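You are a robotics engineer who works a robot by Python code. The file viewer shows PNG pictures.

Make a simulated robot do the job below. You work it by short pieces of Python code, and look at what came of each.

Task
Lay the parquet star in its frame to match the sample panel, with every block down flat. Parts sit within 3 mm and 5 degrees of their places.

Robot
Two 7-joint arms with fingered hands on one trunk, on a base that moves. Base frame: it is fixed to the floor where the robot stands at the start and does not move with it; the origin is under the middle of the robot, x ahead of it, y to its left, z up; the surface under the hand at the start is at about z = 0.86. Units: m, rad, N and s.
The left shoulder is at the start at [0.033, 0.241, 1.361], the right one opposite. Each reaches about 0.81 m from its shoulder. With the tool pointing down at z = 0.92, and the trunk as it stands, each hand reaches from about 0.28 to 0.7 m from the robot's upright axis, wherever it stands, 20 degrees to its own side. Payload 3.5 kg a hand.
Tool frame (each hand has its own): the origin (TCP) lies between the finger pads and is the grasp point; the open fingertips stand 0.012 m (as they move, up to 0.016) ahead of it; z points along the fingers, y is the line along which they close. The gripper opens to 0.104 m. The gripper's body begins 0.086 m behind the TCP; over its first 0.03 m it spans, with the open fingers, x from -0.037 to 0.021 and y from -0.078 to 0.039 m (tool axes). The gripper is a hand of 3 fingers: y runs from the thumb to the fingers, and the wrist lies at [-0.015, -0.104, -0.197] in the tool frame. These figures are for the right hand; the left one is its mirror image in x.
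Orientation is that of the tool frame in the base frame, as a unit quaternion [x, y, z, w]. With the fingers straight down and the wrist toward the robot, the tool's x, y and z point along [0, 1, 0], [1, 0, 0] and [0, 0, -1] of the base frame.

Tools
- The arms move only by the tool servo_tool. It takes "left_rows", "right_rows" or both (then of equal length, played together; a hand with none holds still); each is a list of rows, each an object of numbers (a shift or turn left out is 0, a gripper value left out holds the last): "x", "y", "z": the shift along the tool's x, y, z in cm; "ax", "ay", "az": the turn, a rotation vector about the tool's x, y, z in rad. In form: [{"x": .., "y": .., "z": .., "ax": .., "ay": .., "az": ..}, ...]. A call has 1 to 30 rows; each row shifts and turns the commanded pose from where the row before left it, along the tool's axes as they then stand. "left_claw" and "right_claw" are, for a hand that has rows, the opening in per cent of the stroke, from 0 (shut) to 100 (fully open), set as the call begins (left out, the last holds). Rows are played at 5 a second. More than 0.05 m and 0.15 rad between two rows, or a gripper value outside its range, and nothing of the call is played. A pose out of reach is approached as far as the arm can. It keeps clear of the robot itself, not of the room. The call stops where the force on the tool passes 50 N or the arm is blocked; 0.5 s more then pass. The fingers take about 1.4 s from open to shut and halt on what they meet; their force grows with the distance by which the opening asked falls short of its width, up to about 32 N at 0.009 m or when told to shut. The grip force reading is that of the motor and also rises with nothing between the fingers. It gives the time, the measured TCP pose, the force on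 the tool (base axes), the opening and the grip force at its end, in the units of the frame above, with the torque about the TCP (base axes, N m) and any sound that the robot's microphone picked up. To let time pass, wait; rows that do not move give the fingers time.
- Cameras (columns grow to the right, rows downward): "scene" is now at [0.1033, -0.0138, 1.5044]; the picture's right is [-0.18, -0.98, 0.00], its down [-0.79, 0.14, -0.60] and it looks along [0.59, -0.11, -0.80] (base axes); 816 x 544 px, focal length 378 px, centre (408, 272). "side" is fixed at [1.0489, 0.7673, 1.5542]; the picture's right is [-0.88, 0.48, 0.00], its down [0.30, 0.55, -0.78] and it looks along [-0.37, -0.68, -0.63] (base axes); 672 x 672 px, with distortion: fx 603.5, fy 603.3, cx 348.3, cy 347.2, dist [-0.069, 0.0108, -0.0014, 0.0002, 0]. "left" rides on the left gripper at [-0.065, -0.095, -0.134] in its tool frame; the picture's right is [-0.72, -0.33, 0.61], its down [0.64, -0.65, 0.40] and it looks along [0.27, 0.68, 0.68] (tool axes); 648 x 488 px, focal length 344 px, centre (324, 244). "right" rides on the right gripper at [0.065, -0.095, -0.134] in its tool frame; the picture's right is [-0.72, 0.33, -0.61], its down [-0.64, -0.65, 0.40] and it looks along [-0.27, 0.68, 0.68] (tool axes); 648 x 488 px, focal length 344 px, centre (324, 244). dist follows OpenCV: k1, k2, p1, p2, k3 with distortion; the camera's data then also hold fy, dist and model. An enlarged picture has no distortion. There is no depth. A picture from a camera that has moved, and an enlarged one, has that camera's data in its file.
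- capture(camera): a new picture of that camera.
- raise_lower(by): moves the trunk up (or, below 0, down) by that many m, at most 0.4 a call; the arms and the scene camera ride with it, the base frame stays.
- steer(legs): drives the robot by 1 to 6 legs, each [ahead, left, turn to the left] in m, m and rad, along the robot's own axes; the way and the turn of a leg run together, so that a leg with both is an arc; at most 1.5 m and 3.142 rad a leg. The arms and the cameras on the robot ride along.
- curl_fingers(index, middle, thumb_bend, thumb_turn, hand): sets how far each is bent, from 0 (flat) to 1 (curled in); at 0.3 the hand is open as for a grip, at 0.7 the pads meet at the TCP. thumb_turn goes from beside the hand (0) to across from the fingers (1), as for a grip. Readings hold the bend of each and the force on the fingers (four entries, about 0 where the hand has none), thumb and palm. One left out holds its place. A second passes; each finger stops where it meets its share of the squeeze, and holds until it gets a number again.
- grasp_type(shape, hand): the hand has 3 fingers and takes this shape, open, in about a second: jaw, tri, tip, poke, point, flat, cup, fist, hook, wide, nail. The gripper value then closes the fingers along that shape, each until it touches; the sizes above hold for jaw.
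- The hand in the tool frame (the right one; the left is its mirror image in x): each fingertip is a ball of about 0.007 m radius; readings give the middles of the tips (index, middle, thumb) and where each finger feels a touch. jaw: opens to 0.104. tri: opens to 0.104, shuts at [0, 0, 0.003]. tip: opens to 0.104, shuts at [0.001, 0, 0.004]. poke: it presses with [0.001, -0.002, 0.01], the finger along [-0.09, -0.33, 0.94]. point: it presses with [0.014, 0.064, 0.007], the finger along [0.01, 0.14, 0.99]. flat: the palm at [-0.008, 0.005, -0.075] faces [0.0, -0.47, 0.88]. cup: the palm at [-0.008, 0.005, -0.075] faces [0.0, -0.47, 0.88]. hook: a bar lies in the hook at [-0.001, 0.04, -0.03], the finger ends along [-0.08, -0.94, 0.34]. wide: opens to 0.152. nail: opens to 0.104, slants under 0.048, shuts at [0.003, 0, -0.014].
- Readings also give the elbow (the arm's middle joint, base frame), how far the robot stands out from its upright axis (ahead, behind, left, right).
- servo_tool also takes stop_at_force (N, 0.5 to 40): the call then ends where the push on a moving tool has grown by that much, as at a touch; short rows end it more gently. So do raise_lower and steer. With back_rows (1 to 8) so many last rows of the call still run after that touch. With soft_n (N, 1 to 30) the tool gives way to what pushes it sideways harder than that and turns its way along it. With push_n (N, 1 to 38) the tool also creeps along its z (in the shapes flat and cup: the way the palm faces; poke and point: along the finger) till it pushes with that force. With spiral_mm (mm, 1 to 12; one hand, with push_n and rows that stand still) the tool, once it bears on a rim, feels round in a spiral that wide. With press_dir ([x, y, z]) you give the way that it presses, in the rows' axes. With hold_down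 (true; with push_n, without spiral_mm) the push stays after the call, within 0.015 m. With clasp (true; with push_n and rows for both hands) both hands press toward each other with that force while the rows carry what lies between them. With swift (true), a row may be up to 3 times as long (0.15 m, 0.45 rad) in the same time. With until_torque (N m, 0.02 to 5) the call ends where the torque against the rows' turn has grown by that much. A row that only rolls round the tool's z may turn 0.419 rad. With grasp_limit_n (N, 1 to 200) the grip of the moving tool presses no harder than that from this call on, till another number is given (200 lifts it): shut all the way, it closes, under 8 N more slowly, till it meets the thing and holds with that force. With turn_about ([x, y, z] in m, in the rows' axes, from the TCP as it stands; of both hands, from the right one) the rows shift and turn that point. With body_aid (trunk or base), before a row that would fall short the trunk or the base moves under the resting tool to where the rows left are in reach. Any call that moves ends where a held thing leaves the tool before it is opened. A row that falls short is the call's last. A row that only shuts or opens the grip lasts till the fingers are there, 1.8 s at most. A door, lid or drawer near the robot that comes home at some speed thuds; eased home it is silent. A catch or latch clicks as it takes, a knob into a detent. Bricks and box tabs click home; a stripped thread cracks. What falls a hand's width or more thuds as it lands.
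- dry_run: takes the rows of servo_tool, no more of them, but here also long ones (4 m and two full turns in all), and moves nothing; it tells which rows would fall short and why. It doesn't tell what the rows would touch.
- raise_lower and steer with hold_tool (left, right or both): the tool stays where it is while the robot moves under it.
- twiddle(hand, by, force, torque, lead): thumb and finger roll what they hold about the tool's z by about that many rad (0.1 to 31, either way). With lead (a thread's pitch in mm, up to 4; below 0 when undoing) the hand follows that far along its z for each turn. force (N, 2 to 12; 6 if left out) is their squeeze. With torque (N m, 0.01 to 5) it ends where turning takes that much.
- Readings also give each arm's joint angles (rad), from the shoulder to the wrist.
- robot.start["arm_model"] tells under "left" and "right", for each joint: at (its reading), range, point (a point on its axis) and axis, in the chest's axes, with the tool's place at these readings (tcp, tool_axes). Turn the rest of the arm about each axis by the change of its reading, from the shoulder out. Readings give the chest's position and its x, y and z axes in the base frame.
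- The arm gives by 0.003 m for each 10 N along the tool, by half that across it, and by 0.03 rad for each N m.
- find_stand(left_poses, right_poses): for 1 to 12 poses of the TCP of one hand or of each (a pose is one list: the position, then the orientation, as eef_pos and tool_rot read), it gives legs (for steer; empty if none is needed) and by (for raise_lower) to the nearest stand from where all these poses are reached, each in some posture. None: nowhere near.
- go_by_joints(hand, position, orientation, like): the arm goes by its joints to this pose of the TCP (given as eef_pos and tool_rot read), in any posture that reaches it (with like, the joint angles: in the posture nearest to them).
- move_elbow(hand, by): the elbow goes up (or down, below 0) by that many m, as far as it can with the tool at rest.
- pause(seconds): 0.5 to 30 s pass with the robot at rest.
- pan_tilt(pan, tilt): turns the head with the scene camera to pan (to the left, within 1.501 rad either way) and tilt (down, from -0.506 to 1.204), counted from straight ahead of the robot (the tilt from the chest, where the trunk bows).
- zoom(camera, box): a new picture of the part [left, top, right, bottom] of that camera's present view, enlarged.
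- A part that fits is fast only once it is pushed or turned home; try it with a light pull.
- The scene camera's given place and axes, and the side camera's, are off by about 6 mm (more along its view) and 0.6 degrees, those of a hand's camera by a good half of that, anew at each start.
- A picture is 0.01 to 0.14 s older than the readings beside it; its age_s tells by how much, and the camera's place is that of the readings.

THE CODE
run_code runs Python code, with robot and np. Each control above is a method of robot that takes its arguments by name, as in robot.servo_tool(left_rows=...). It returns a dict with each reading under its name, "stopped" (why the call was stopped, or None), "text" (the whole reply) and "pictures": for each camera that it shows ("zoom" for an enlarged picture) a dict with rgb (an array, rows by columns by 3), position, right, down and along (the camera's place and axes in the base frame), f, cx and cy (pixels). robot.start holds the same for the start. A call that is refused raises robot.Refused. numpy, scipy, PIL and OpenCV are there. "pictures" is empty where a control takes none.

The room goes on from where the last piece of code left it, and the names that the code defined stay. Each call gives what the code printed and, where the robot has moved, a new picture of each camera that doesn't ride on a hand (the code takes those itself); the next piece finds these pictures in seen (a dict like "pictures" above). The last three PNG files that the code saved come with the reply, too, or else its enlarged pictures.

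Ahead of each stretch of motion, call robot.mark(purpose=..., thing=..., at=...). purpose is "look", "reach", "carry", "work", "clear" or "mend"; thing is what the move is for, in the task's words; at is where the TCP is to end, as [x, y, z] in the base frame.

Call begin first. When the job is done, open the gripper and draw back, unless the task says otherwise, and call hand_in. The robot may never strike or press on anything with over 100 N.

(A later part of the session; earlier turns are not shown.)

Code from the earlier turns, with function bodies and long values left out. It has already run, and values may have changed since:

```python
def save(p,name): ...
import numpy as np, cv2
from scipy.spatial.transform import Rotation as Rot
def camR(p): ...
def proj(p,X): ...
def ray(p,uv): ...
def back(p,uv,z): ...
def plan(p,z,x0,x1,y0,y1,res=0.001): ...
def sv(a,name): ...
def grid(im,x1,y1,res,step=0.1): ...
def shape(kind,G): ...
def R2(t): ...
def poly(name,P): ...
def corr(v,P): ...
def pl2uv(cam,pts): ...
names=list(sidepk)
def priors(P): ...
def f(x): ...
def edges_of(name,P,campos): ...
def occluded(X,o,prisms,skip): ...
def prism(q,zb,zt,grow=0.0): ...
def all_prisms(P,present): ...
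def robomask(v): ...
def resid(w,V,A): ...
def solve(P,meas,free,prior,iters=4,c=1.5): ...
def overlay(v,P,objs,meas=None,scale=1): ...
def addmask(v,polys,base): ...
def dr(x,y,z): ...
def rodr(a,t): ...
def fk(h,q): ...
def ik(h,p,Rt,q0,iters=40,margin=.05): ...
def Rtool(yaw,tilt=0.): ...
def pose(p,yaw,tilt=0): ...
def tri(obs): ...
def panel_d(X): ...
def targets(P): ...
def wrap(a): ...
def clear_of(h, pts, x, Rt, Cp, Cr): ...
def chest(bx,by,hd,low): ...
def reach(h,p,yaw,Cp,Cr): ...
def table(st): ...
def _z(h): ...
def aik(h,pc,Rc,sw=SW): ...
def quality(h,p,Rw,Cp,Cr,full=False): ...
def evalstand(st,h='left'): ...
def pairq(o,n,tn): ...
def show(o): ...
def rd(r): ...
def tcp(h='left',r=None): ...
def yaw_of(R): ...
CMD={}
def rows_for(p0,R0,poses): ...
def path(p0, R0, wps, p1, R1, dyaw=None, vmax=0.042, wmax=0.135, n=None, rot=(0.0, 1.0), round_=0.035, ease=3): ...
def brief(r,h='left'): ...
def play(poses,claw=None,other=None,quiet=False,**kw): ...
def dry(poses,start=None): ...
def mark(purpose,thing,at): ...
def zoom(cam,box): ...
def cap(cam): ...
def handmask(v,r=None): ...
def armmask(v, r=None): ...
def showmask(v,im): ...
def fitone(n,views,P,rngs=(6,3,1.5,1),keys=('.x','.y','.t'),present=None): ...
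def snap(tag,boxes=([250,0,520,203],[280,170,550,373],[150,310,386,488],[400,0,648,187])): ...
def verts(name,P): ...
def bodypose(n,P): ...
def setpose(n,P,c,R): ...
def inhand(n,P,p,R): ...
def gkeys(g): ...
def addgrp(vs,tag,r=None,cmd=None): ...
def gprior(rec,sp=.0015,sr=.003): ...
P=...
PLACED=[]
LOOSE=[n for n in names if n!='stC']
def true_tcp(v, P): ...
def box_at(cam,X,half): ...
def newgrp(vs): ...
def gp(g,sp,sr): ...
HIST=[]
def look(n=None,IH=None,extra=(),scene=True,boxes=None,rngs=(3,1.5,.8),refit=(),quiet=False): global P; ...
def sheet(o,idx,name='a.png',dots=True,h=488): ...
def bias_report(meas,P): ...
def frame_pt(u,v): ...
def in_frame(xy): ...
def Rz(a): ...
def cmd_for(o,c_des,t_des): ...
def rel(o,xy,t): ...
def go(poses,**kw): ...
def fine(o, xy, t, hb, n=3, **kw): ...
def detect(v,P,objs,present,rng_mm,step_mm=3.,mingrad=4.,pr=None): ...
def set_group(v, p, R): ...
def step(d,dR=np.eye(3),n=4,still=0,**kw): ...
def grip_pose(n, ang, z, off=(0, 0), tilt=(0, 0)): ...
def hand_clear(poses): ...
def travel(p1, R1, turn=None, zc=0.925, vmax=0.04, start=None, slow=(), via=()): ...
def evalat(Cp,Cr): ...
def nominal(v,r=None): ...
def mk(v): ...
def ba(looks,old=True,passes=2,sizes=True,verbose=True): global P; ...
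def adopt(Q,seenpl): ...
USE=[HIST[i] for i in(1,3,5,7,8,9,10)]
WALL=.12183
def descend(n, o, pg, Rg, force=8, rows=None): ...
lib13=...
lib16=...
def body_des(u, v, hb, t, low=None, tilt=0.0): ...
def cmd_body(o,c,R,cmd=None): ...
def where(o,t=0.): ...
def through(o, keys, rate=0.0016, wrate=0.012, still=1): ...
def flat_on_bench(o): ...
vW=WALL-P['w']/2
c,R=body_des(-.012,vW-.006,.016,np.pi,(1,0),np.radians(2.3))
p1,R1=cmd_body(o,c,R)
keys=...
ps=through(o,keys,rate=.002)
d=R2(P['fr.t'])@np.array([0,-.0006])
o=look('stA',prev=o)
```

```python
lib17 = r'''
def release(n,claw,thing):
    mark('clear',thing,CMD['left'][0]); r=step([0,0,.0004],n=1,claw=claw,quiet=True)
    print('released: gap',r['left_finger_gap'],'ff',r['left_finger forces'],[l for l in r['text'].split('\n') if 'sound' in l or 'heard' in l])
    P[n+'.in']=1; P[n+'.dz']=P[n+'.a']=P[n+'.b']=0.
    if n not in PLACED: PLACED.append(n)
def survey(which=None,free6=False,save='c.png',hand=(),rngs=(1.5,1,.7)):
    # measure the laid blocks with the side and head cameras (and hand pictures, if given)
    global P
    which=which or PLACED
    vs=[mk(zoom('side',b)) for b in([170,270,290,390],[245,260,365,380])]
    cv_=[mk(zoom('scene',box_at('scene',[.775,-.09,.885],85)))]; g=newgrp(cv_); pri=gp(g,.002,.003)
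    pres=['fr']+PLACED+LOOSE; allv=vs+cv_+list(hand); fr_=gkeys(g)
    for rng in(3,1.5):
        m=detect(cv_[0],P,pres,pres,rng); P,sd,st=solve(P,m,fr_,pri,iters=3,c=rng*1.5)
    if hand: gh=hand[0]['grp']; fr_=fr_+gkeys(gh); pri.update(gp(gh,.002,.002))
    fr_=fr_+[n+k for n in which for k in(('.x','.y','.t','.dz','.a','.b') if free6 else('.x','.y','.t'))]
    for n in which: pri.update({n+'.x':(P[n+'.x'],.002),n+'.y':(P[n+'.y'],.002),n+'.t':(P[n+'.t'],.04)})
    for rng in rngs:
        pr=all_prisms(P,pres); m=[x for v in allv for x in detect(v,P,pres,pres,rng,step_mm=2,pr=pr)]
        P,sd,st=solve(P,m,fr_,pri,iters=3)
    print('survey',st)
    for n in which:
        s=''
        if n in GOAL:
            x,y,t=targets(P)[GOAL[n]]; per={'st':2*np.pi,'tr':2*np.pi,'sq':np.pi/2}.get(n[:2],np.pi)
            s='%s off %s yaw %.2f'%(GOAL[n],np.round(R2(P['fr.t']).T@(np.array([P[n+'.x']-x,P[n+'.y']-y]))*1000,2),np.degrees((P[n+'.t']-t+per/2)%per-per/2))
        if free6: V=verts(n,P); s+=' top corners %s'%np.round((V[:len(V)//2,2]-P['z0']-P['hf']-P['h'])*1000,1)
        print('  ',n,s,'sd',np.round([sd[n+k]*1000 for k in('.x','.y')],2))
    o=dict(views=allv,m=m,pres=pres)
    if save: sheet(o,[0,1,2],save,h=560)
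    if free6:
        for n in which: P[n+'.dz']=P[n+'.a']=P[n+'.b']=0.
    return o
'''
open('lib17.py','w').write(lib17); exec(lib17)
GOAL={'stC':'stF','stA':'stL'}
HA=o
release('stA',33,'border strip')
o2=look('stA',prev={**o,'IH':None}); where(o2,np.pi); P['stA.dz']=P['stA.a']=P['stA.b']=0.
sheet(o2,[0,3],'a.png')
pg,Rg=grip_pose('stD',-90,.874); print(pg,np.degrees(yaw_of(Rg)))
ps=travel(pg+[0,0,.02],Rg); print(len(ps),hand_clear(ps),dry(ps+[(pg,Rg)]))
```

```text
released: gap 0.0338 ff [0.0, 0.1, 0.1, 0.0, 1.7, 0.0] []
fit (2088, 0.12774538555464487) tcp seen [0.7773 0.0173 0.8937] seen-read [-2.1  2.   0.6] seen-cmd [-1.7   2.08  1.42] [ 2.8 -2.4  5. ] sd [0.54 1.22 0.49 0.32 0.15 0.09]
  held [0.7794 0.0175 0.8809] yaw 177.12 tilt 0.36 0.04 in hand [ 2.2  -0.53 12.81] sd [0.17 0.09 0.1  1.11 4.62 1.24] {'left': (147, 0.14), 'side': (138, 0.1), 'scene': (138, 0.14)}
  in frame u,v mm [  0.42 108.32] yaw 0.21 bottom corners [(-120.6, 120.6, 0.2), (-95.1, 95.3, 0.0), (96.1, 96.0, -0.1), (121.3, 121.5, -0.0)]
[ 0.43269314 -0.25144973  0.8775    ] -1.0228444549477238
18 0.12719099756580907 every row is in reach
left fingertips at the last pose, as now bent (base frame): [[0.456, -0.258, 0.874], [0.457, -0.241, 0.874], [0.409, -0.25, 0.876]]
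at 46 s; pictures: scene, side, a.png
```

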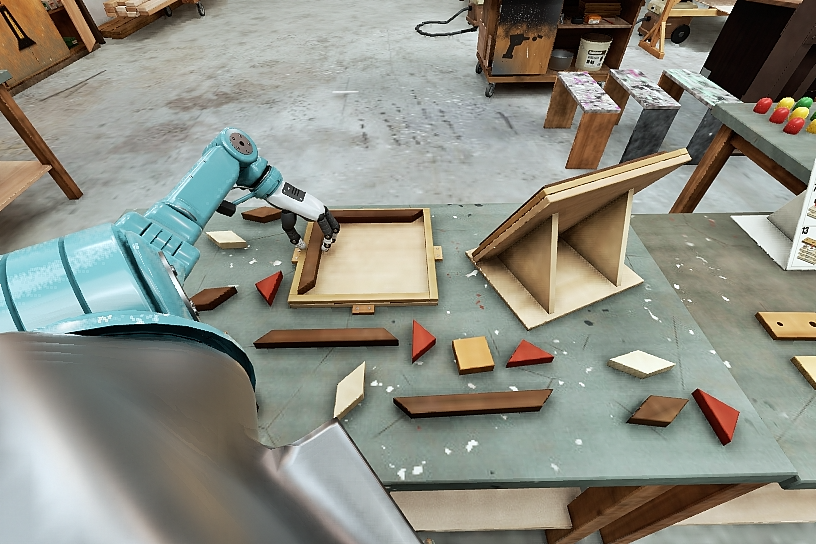

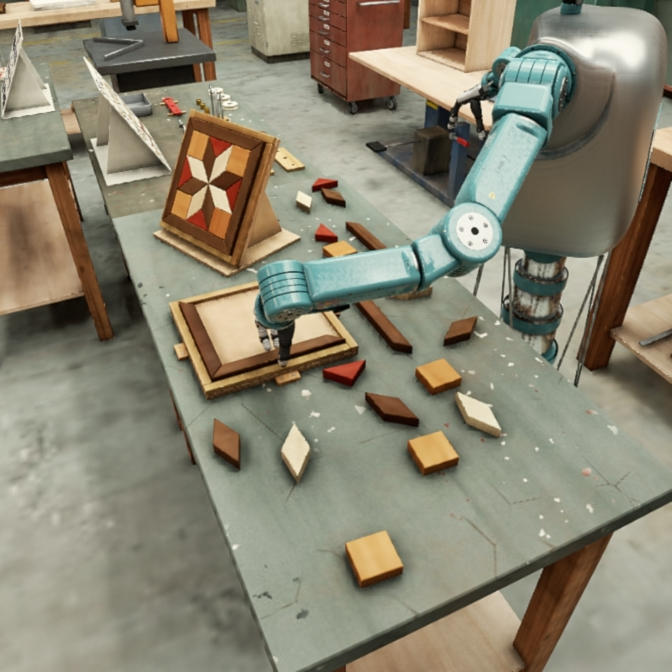

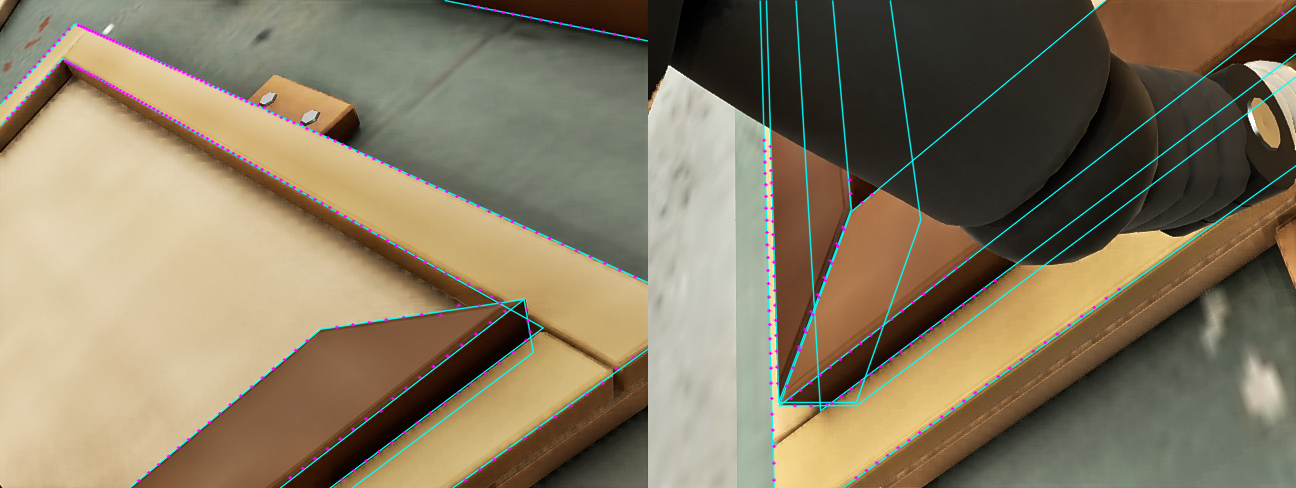

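```python
USE+= [HIST[-5],HIST[-4],HIST[-1]]; print([(h['n'],h['r']['time']) for h in USE])
mark('reach','border strip',pg)
r=go(ps,claw=40)
PB=[[324,0,648,244],[324,244,648,488],[250,190,470,356],[140,320,364,488],[200,0,470,203]]
o=look(None,boxes=PB); USE.append(o)
Q,sd,m,spl=ba(USE)
for h in USE:
    pp,RR=true_tcp(h['views'][0],Q); p,R=tcp('left',h['r']); print(np.round((pp-p)*1000,1),np.round(Rot.from_matrix(RR@R.T).as_rotvec()*1000,1))
sheet(o,[0,3],'a.png')
```

```text
[('stC', 21.8), ('stC', 23.8), ('stC', 24.8), ('stC', 27.6), ('stC', 28.6), ('stC', 30.0), (None, 33.5), ('stA', 36.7), ('stA', 40.7), ('stA', 46.1)]
t 50.0 stop None p [ 0.4332 -0.2525  0.8984] yaw -1.30 err [ 0.51 -1.05  0.9 ] [ 0.   0.  -4.8] F [1.2, -0.5, 0.1] gap 0.0397 grip 0.0 ff [0.0, 0.0, 0.1, 0.1, 0.0, 0.0] 
   tips [[-0.0057, 0.0269, 0.0038], [0.012, 0.0283, 0.0044], [0.0003, -0.0299, 0.003]] q [0.002, -0.017, -0.456, 2.258, -0.749, -1.943, 1.023] elbow [0.2838, 0.0056, 0.9578]
    ["left joints allow a turn about the tool's z of: [5.585, 0.0]"]
fit (2546, 0.12801036545345584) tcp seen [ 0.4336 -0.2531  0.8989] seen-read [ 0.4 -0.6  0.5] seen-cmd [ 0.92 -1.61  1.38] [ 2.6  0.2 -2.3] sd [0.74 0.56 0.36 0.18 0.2  0.13]
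(26534, 0.1220976550769568) {'scene.r0': (7.03, 0.78), 'scene.r1': (-2.12, 0.86), 'scene.r2': (-8.61, 0.8), 'scene.p0': (8.76, 0.81), 'scene.p1': (-2.32, 0.76), 'scene.p2': (6.62, 0.93), 'side.r0': (3.69, 0.13), 'side.r1': (-0.21, 0.52), 'side.r2': (0.6, 0.42), 'side.p0': (-3.34, 0.59), 'side.p1': (5.26, 0.37), 'side.p2': (4.25, 0.78), 'left.r0': (1.1, 0.71), 'left.r1': (-4.28, 0.77), 'left.r2': (-5.0, 0.65), 'left.p0': (1.1, 0.34), 'left.p1': (-0.86, 0.29), 'left.p2': (8.12, 0.34), 'z0': (859.92, 0.39), 'hr': (20.11, 0.05), 'fo': (274.79, 0.19), 'fi': (243.95, 0.17), 'fr.x': (773.48, 0.23), 'fr.y': (-93.12, 0.25), 'fr.t': (-54.62, 0.64), 'hf': (12.05, 0.08), 'a_sq': (55.5, 0.05), 'a_di': (55.28, 0.05), 'a_tr': (55.04, 0.07), 'L': (241.73, 0.19), 'w': (25.37, 0.04), 'h': (17.95, 0.03)}
touch res [-0.9 -2.4 -1.6 -1.9 -2.7  0.8  0.6]
[0.6 0.1 0.2] [ 0.4 -0.7  1.1]
[ 0.4 -0.3  0.4] [-1.1 -0.9  0.5]
[-0.1 -0.5 -0.2] [-1.4  0.4 -0.5]
[-0.8  0.  -0.8] [-0.6  2.1  0.2]
[-0.5  0.1  0. ] [ 0.6  0.9 -0.4]
[-0.5  0.1 -0.1] [ 0.7  0.7 -0.5]
[-0.4  0.3 -0.7] [0.5 1.7 0.3]
[ 0.1 -0.1 -0.2] [-0.   0.5 -1.2]
[0.1 0.2 0.3] [-0.8 -1.1 -1. ]
[0.4 0.1 0.4] [-1.   1.1  1.3]
[0.  0.  0.4] [ 1.5 -0.7  1.2]
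at 50 s; pictures: scene, side, a.png
```

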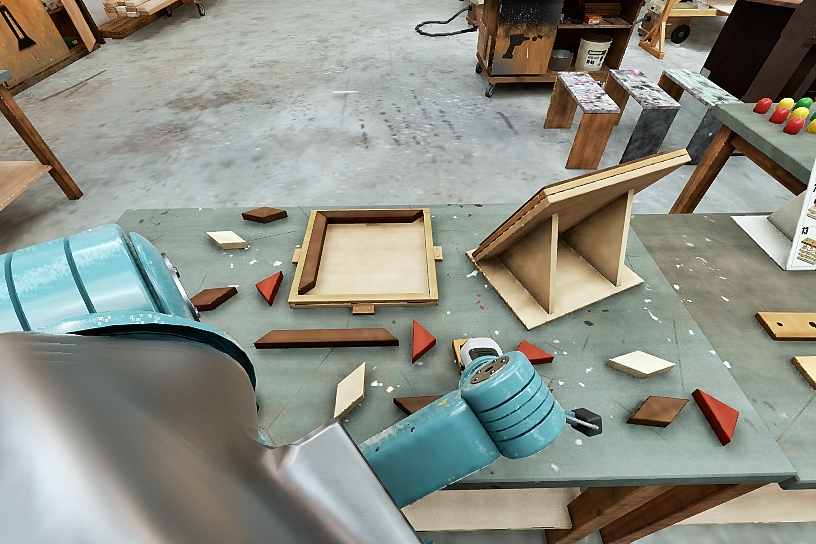

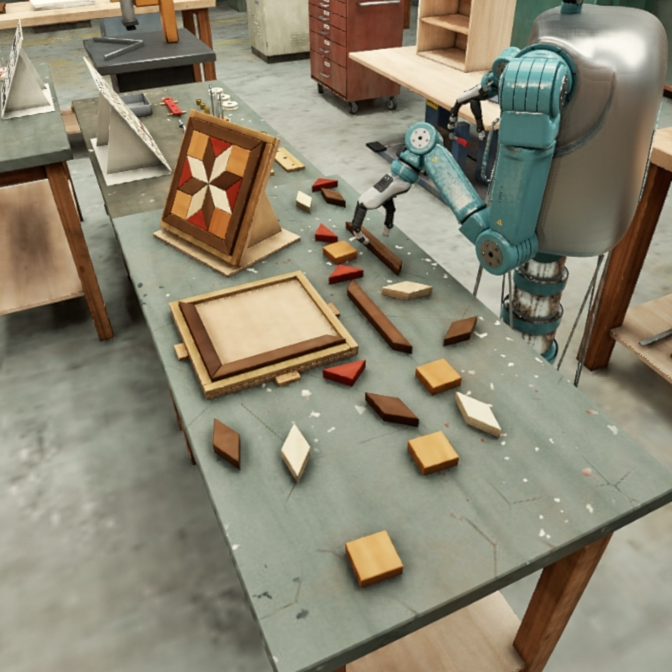

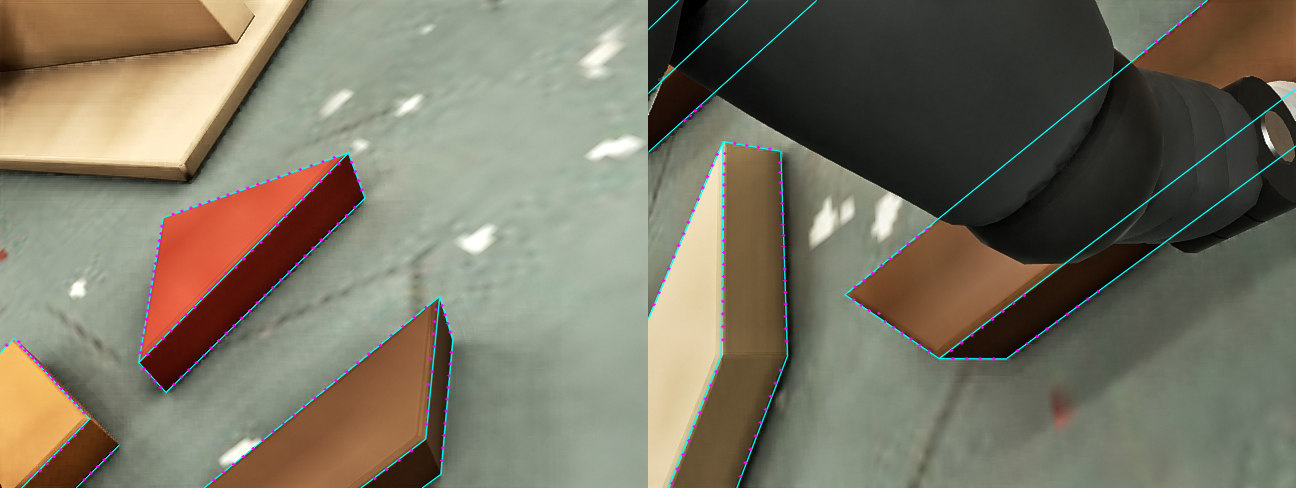

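```python
def shift_state(s,Pn):
    # carry a look's block poses along with the frame's new estimate
    dt=Pn['fr.t']-s['fr.t']; out=dict(s)
    for n in names:
        q=R2(dt)@np.array([s[n+'.x']-s['fr.x'],s[n+'.y']-s['fr.y']])+[Pn['fr.x'],Pn['fr.y']]
        out[n+'.x'],out[n+'.y'],out[n+'.t']=q[0],q[1],s[n+'.t']+dt
    for k in('fr.x','fr.y','fr.t'): out[k]=Pn[k]
    return out
def rebase(Q):
    cur=shift_state(P,Q)
    for h in USE: h['state']=shift_state(h['state'],Q)
    adopt(Q,{})
    for n in PLACED:
        for k in('.x','.y','.t'): P[n+k]=cur[n+k]
rebase(Q)
Q,sd,m,spl=ba(USE); rebase(Q)
A0=.056
s=survey()
```

```text
(27549, 0.11744295690577251) {'scene.r0': (6.03, 0.76), 'scene.r1': (-1.76, 0.85), 'scene.r2': (-8.46, 0.79), 'scene.p0': (8.77, 0.8), 'scene.p1': (-1.51, 0.75), 'scene.p2': (4.95, 0.92), 'side.r0': (3.73, 0.13), 'side.r1': (0.0, 0.51), 'side.r2': (0.83, 0.42), 'side.p0': (-2.62, 0.59), 'side.p1': (5.24, 0.37), 'side.p2': (3.5, 0.77), 'left.r0': (1.07, 0.7), 'left.r1': (-4.16, 0.76), 'left.r2': (-4.85, 0.64), 'left.p0': (1.18, 0.34), 'left.p1': (-0.39, 0.29), 'left.p2': (7.6, 0.34), 'z0': (859.92, 0.39), 'hr': (20.13, 0.04), 'fo': (274.96, 0.18), 'fi': (244.09, 0.16), 'fr.x': (773.18, 0.23), 'fr.y': (-92.87, 0.25), 'fr.t': (-54.39, 0.64), 'hf': (11.99, 0.08), 'a_sq': (55.53, 0.05), 'a_di': (55.3, 0.05), 'a_tr': (55.07, 0.07), 'L': (241.74, 0.18), 'w': (25.31, 0.03), 'h': (17.97, 0.03)}
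touch res [ 0.4  0.1  0.4 -0.1 -0.7  0.1 -0.1]
survey (3639, 0.13047269844442494)
   stC stF off [-0.35 -0.37] yaw -0.25 sd [0.05 0.19]
   stA stL off [ 0.21 -0.37] yaw 0.18 sd [0.15 0.05]
at 50 s; pictures: c.png
```

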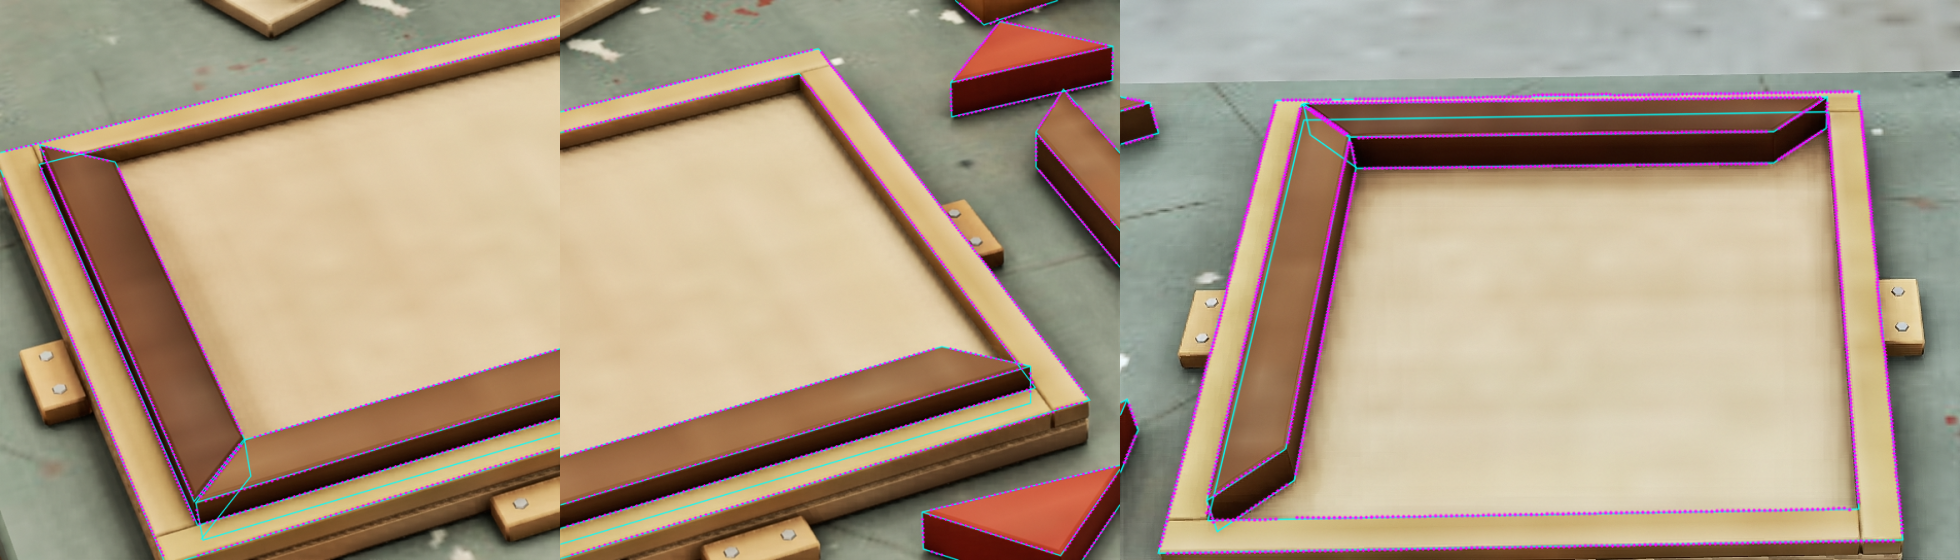

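```python
GY=-.001
pg,Rg=grip_pose('stD',-90,.874)
r=descend('stD',o,pg,Rg)
LOOSE.remove('stD'); GOAL['stD']='stR'
o=look('stD',scene=False); flat_on_bench(o); USE.append(o)
vW=WALL-P['w']/2
c,R=body_des(-.012,-vW+.006,.016,0,(1,0),np.radians(2.3))
p1,R1=cmd_body(o,c,R)
mark('carry','border strip',cmd_body(o,*body_des(0,-vW,.004,0))[0])
ps=travel(p1,R1,zc=.94,r0=.025,r1=.03,via=[(.6,-.17,.94)])
def load_clear(ps,o):
    V=(verts(o['n'],P)-o['p'])@o['R']; return min(panel_d(p+V@R.T).min() for p,R in ps)
print(len(ps),hand_clear(ps),load_clear(ps,o),dry(ps))
sheet(o,[0,3],'a.png')
```

```text
correction mm [ -1.4  -0.9 -21.1] [-1.3  0.6  3.1]
at grip pose, off by [1.3 0.5 0.6] None [0.0, 0.0, 0.0, 0.1, 0.1, 0.0]
t 52.9 stop None p [ 0.4323 -0.2538  0.8769] yaw -0.65 err [ 1.02 -1.49  1.09] [ 4.1 -0.6  3.4] F [0.4, -0.7, 0.6] gap 0.0221 grip 8.3 ff [4.8, 1.7, 0.1, 0.1, 6.6, 0.0] 
   tips [[-0.0063, 0.0179, 0.0043], [0.0113, 0.0194, 0.0047], [-0.0004, -0.0179, 0.0023]] q [-0.035, -0.014, -0.452, 2.204, -0.742, -1.873, 1.084] elbow [0.2795, 0.0144, 0.9601]
    ["left joints allow a turn about the tool's z of: [5.934, 0.0]", 'left_touch: [[-0.0061, 0.0132, 0.004], [0.0112, 0.0126, 0.0037], [-0.0002, -0.013, 0.0029]]']
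fit (1494, 0.1071424042248062) tcp seen [ 0.4314 -0.2528  0.8765] seen-read [-0.9  1.  -0.4] seen-cmd [ 0.14 -0.49  0.68] [4.  0.4 4.3] sd [1.65 1.64 0.82 0.4  0.4  0.19]
  held [ 0.4314 -0.2527  0.8688] yaw 89.06 tilt -0.07 -0.25 in hand [0.07 0.03 7.67] sd [0.1  0.19 0.11 1.05 1.14 5.23] {'left': (210, 0.04), 'side': (170, 0.06), 'scene': (1, 0.0)}
18 0.044194515475866294 0.0817848017924982 every row is in reach
left fingertips at the last pose, as now bent (base frame): [[0.75, -0.212, 0.901], [0.767, -0.214, 0.901], [0.758, -0.177, 0.902]]
at 53 s; pictures: scene, side, a.png
```

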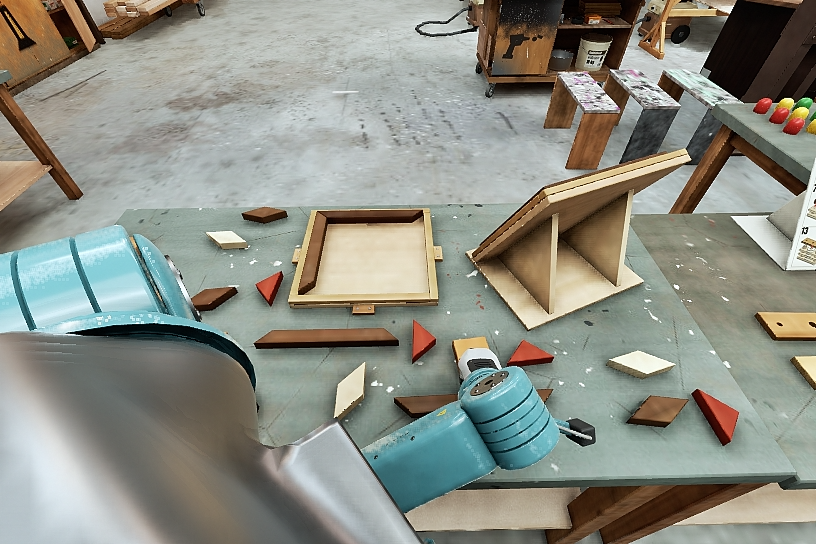

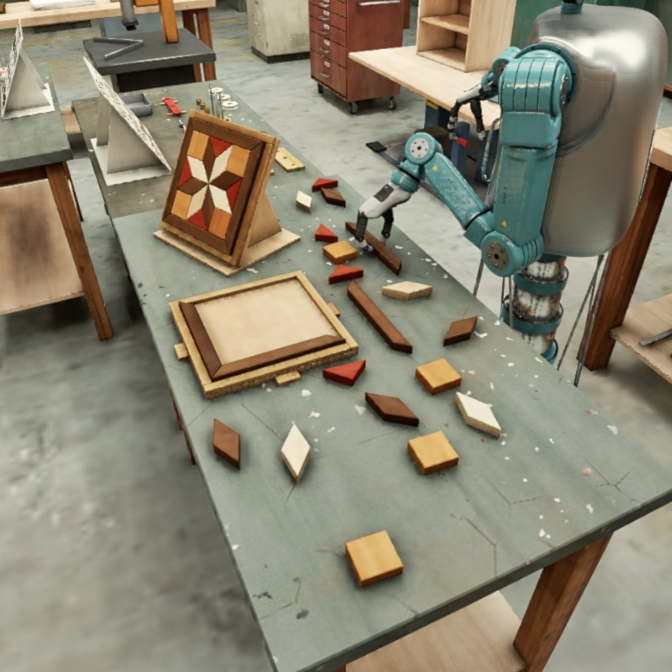

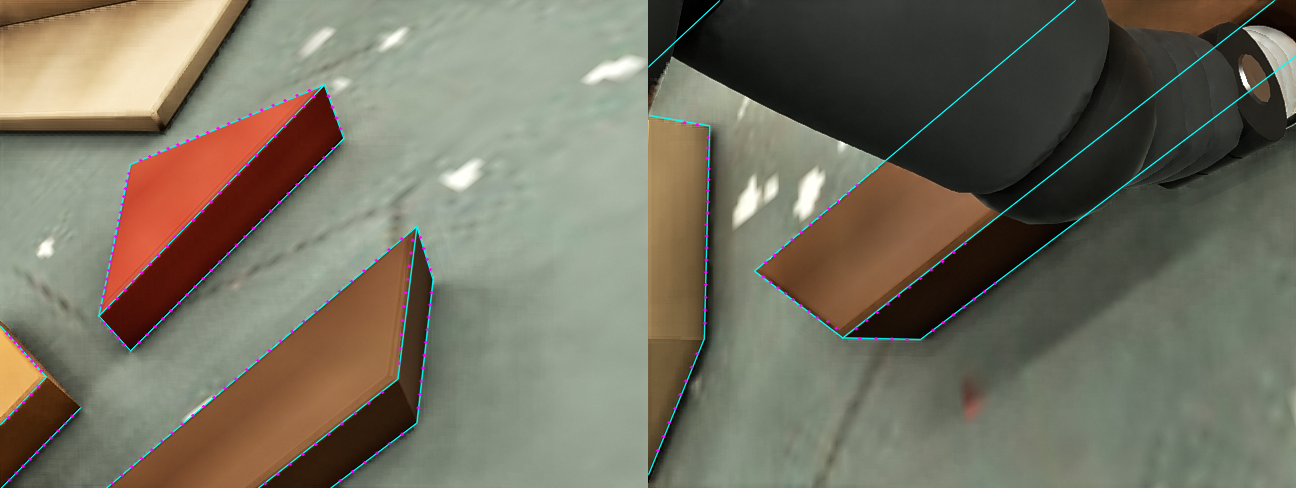

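```python
r=go(ps)
o=look('stD',IH=o['IH'],rngs=(4,2.5,1.5,.8)); where(o,0)
sheet(o,[0,3],'a.png'); sheet(o,[4,5],'b.png')
```

```text
t 57.0 stop None p [ 0.7573 -0.1939  0.9058] yaw -92.75 err [1.64 0.84 2.01] [-1.7 -3.4  4.8] F [0.0, 0.1, -1.0] gap 0.0225 grip 8.0 ff [5.0, 2.4, 0.0, 0.0, 7.4, 0.1] 
   tips [[-0.0061, 0.017, 0.0041], [0.0116, 0.0188, 0.0036], [-0.0017, -0.0191, 0.0034]] q [0.501, 0.827, 0.059, 1.131, 1.279, -1.388, -1.016] elbow [0.5435, 0.0526, 1.088]
    ["left joints allow a turn about the tool's z of: [0.524, -3.316]", 'left_touch: [[-0.0059, 0.0122, 0.0039], [0.0112, 0.0116, 0.0029], [-0.0016, -0.0129, 0.0035]]']
fit (1663, 0.14173065648890443) tcp seen [ 0.7573 -0.1943  0.9049] seen-read [-0.  -0.4 -0.9] seen-cmd [1.6  0.42 1.13] [-2.2 -3.9  4.9] sd [1.17 1.51 0.86 0.33 0.26 0.15]
  held [ 0.7568 -0.1941  0.8971] yaw -1.70 tilt 0.59 1.36 in hand [-0.16 -0.18  7.8 ] sd [0.16 0.15 0.12 1.62 4.59 1.35] {'left': (208, 0.14), 'side': (214, 0.13), 'scene': (85, 0.25)}
  in frame u,v mm [ -10.84 -101.99] yaw 1.41 bottom corners [(110.1, -111.6, 13.2), (84.1, -86.9, 14.1), (-106.9, -91.6, 18.7), (-131.5, -117.6, 19.0)]
at 57 s; pictures: scene, side, a.png, b.png
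```

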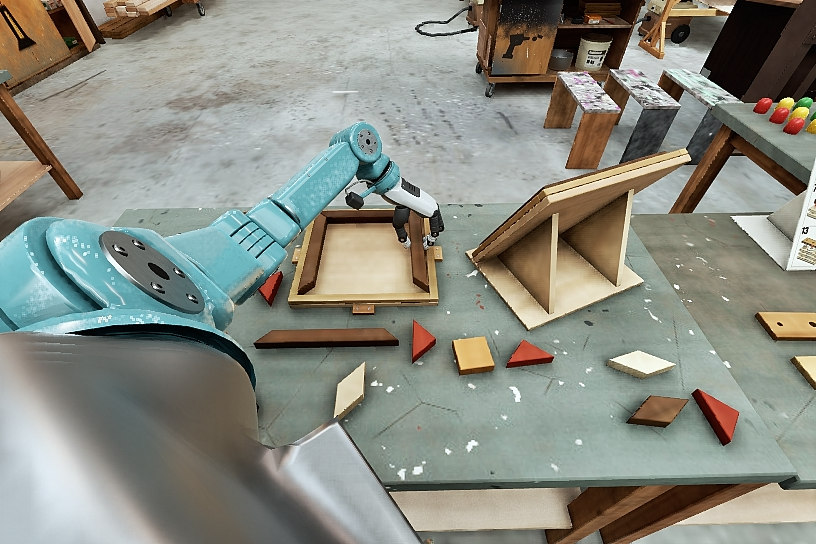

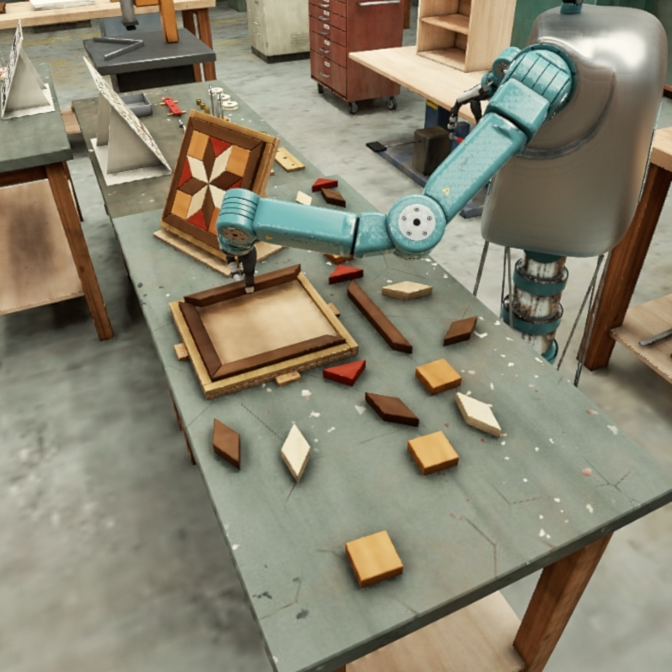

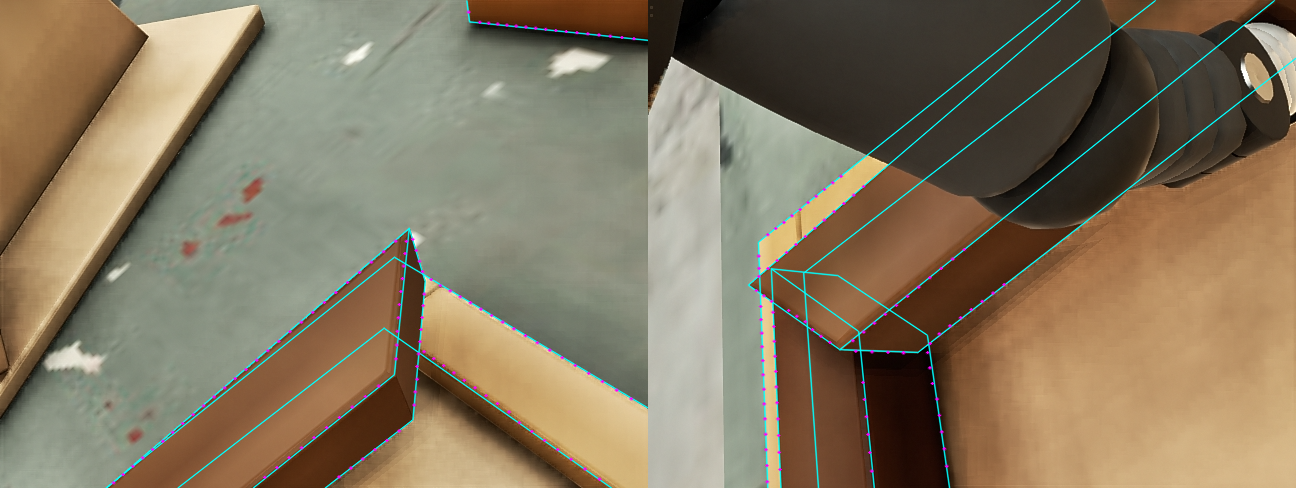

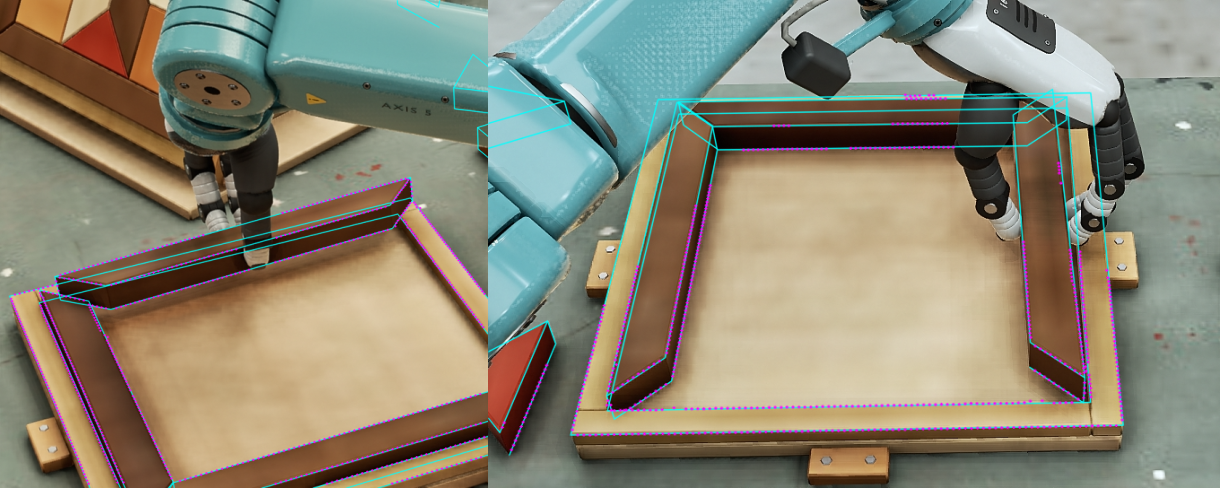

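```python
ty=np.radians(-.2)
keys=[body_des(-.008,-vW+.003,.0085,np.radians(.1),(1,0),np.radians(2.0)),body_des(.0004,-vW+.0006,.008,ty,(1,0),np.radians(1.7)),body_des(.0005,-vW+.0006,.0052,ty)]
ps=through(o,keys,rate=.002); print(len(ps))
r=go(ps,stop_at_force=6)
o=look('stD',prev=o,refit=['stC']); where(o,0)
sheet(o,[0,3],'a.png'); sheet(o,[4,5],'b.png')
```

```text
14
t 59.9 stop None p [ 0.7681 -0.2023  0.8948] yaw -94.47 err [ 1.66 -0.45  2.04] [1.7 2.4 3.1] F [-0.3, 0.4, -0.9] gap 0.0217 grip 8.1 ff [4.9, 2.0, 0.0, 0.0, 7.0, 0.1] 
   tips [[-0.0061, 0.017, 0.0041], [0.0116, 0.0188, 0.0036], [-0.0017, -0.0191, 0.0034]] q [0.572, 0.801, 0.023, 1.019, 1.267, -1.368, -1.115] elbow [0.5497, 0.0364, 1.0885]
    ["left joints allow a turn about the tool's z of: [0.349, -3.142]", 'left_touch: [[-0.0063, 0.0132, 0.0041], [0.0103, 0.0118, 0.0029], [-0.0007, -0.0129, 0.0028]]']
fit (1554, 0.12005304772493522) tcp seen [ 0.7681 -0.202   0.8938] seen-read [-0.   0.3 -1. ] seen-cmd [ 1.64 -0.13  1.08] [1.5 1.  1.1] sd [1.65 1.73 0.83 0.4  0.37 0.18]
  held [ 0.7677 -0.2017  0.8857] yaw -3.08 tilt -0.19 0.38 in hand [-0.27 -0.26  8.14] sd [0.16 0.14 0.12 1.52 4.67 1.36] {'left': (213, 0.13), 'side': (208, 0.21), 'scene': (87, 0.1)}
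  in frame u,v mm [   0.42 -109.01] yaw 0.04 bottom corners [(121.2, -121.6, 4.1), (95.9, -96.3, 4.2), (-95.2, -96.4, 5.4), (-120.5, -121.8, 5.6)]
at 60 s; pictures: scene, side, a.png, b.png
```

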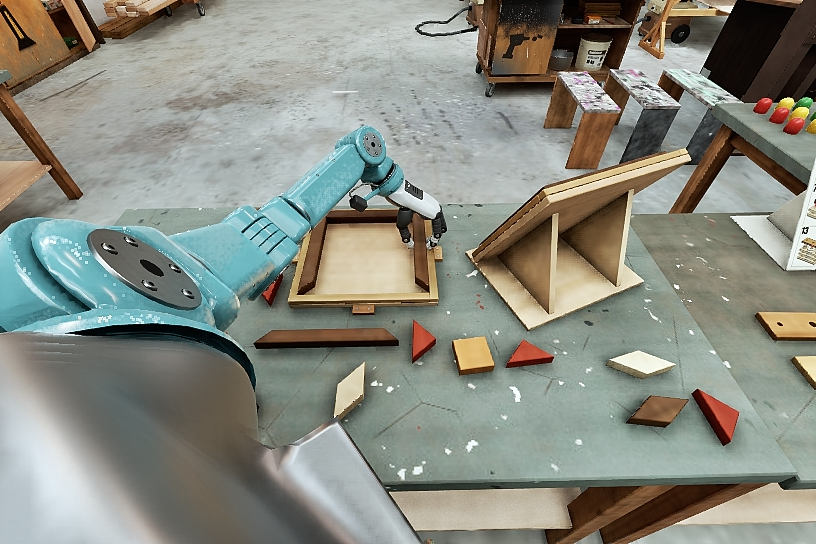

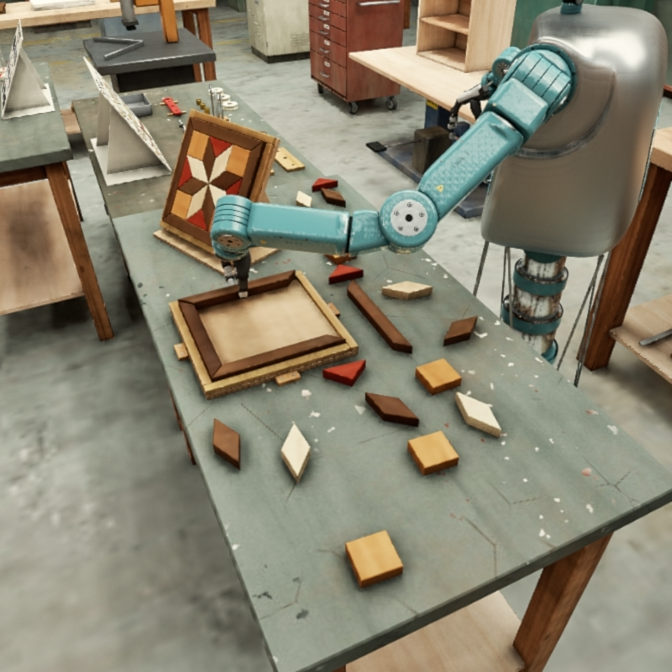

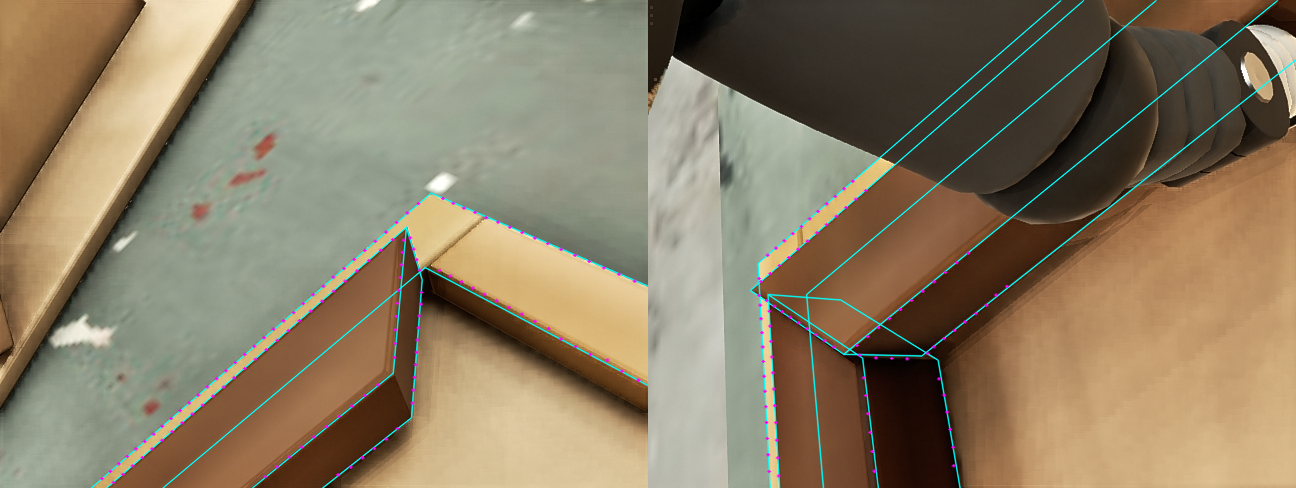

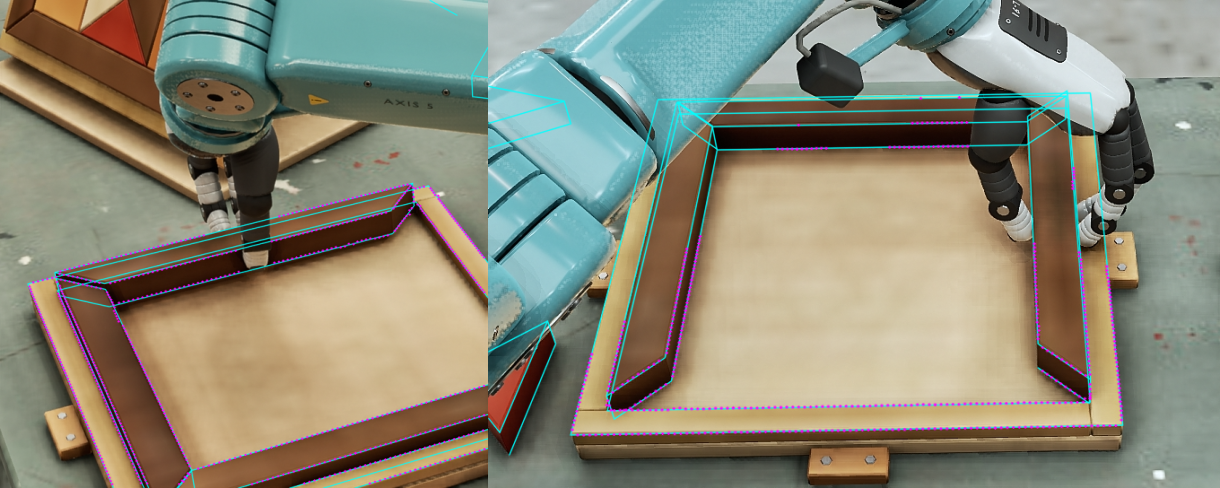

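```python
release('stD',33,'border strip')
pg,Rg=grip_pose('stB',-90,.874); print(pg,np.degrees(yaw_of(Rg)))
ps=travel(pg+[0,0,.02],Rg,turn=-90); print(len(ps),hand_clear(ps))
mark('reach','border strip',pg)
r=go(ps,claw=40)
o=look(None,boxes=PB,refit=['stD']); USE.append(o)
s=survey(hand=[v for v in o['views'] if v['cam']=='left'],free6=True)
sheet(o,[0,4],'a.png')
```

```text
released: gap 0.0317 ff [0.0, 0.0, 0.0, 0.0, 0.0, 0.1] []
[ 0.56484117 -0.02323804  0.8775    ] 176.98537731518795
17 0.03698342584937754
t 65.0 stop None p [ 0.5664 -0.0234  0.8986] yaw 177.32 err [ 1.56 -0.16  1.1 ] [-5.7 -2.7  5.9] F [0.0, -0.5, 0.1] gap 0.0388 grip 0.0 ff [0.0, 0.0, 0.0, 0.0, 0.0, 0.1] 
   tips [[-0.0059, 0.0281, 0.0042], [0.0108, 0.0277, 0.0036], [0.0004, -0.0283, 0.0036]] q [-0.333, 1.194, 0.185, 1.791, 1.731, -1.726, -2.089] elbow [0.5223, 0.1861, 1.1524]
    ["left joints allow a turn about the tool's z of: [1.571, -2.967]"]
fit (1635, 0.14450918478046457) tcp seen [ 0.5659 -0.0237  0.8975] seen-read [-0.5 -0.3 -1.1] seen-cmd [ 1.07 -0.42 -0.02] [-5.1 -4.8  5.3] sd [0.83 1.22 0.48 0.32 0.21 0.08]
survey (3965, 0.13467317670570852)
   stC stF off [0.05 0.38] yaw -0.04 top corners [ 0.2  0.4  0.1 -0.1] sd [0.07 0.28]
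   stA stL off [0.44 0.57] yaw 0.62 top corners [0.2 0.1 1.2 1.6] sd [0.28 0.77]
   stD stR off [-0.18  0.09] yaw 0.17 top corners [ 0.3 -0.1 -0.3  0. ] sd [0.18 0.1 ]
at 65 s; pictures: scene, side, c.png, a.png
```

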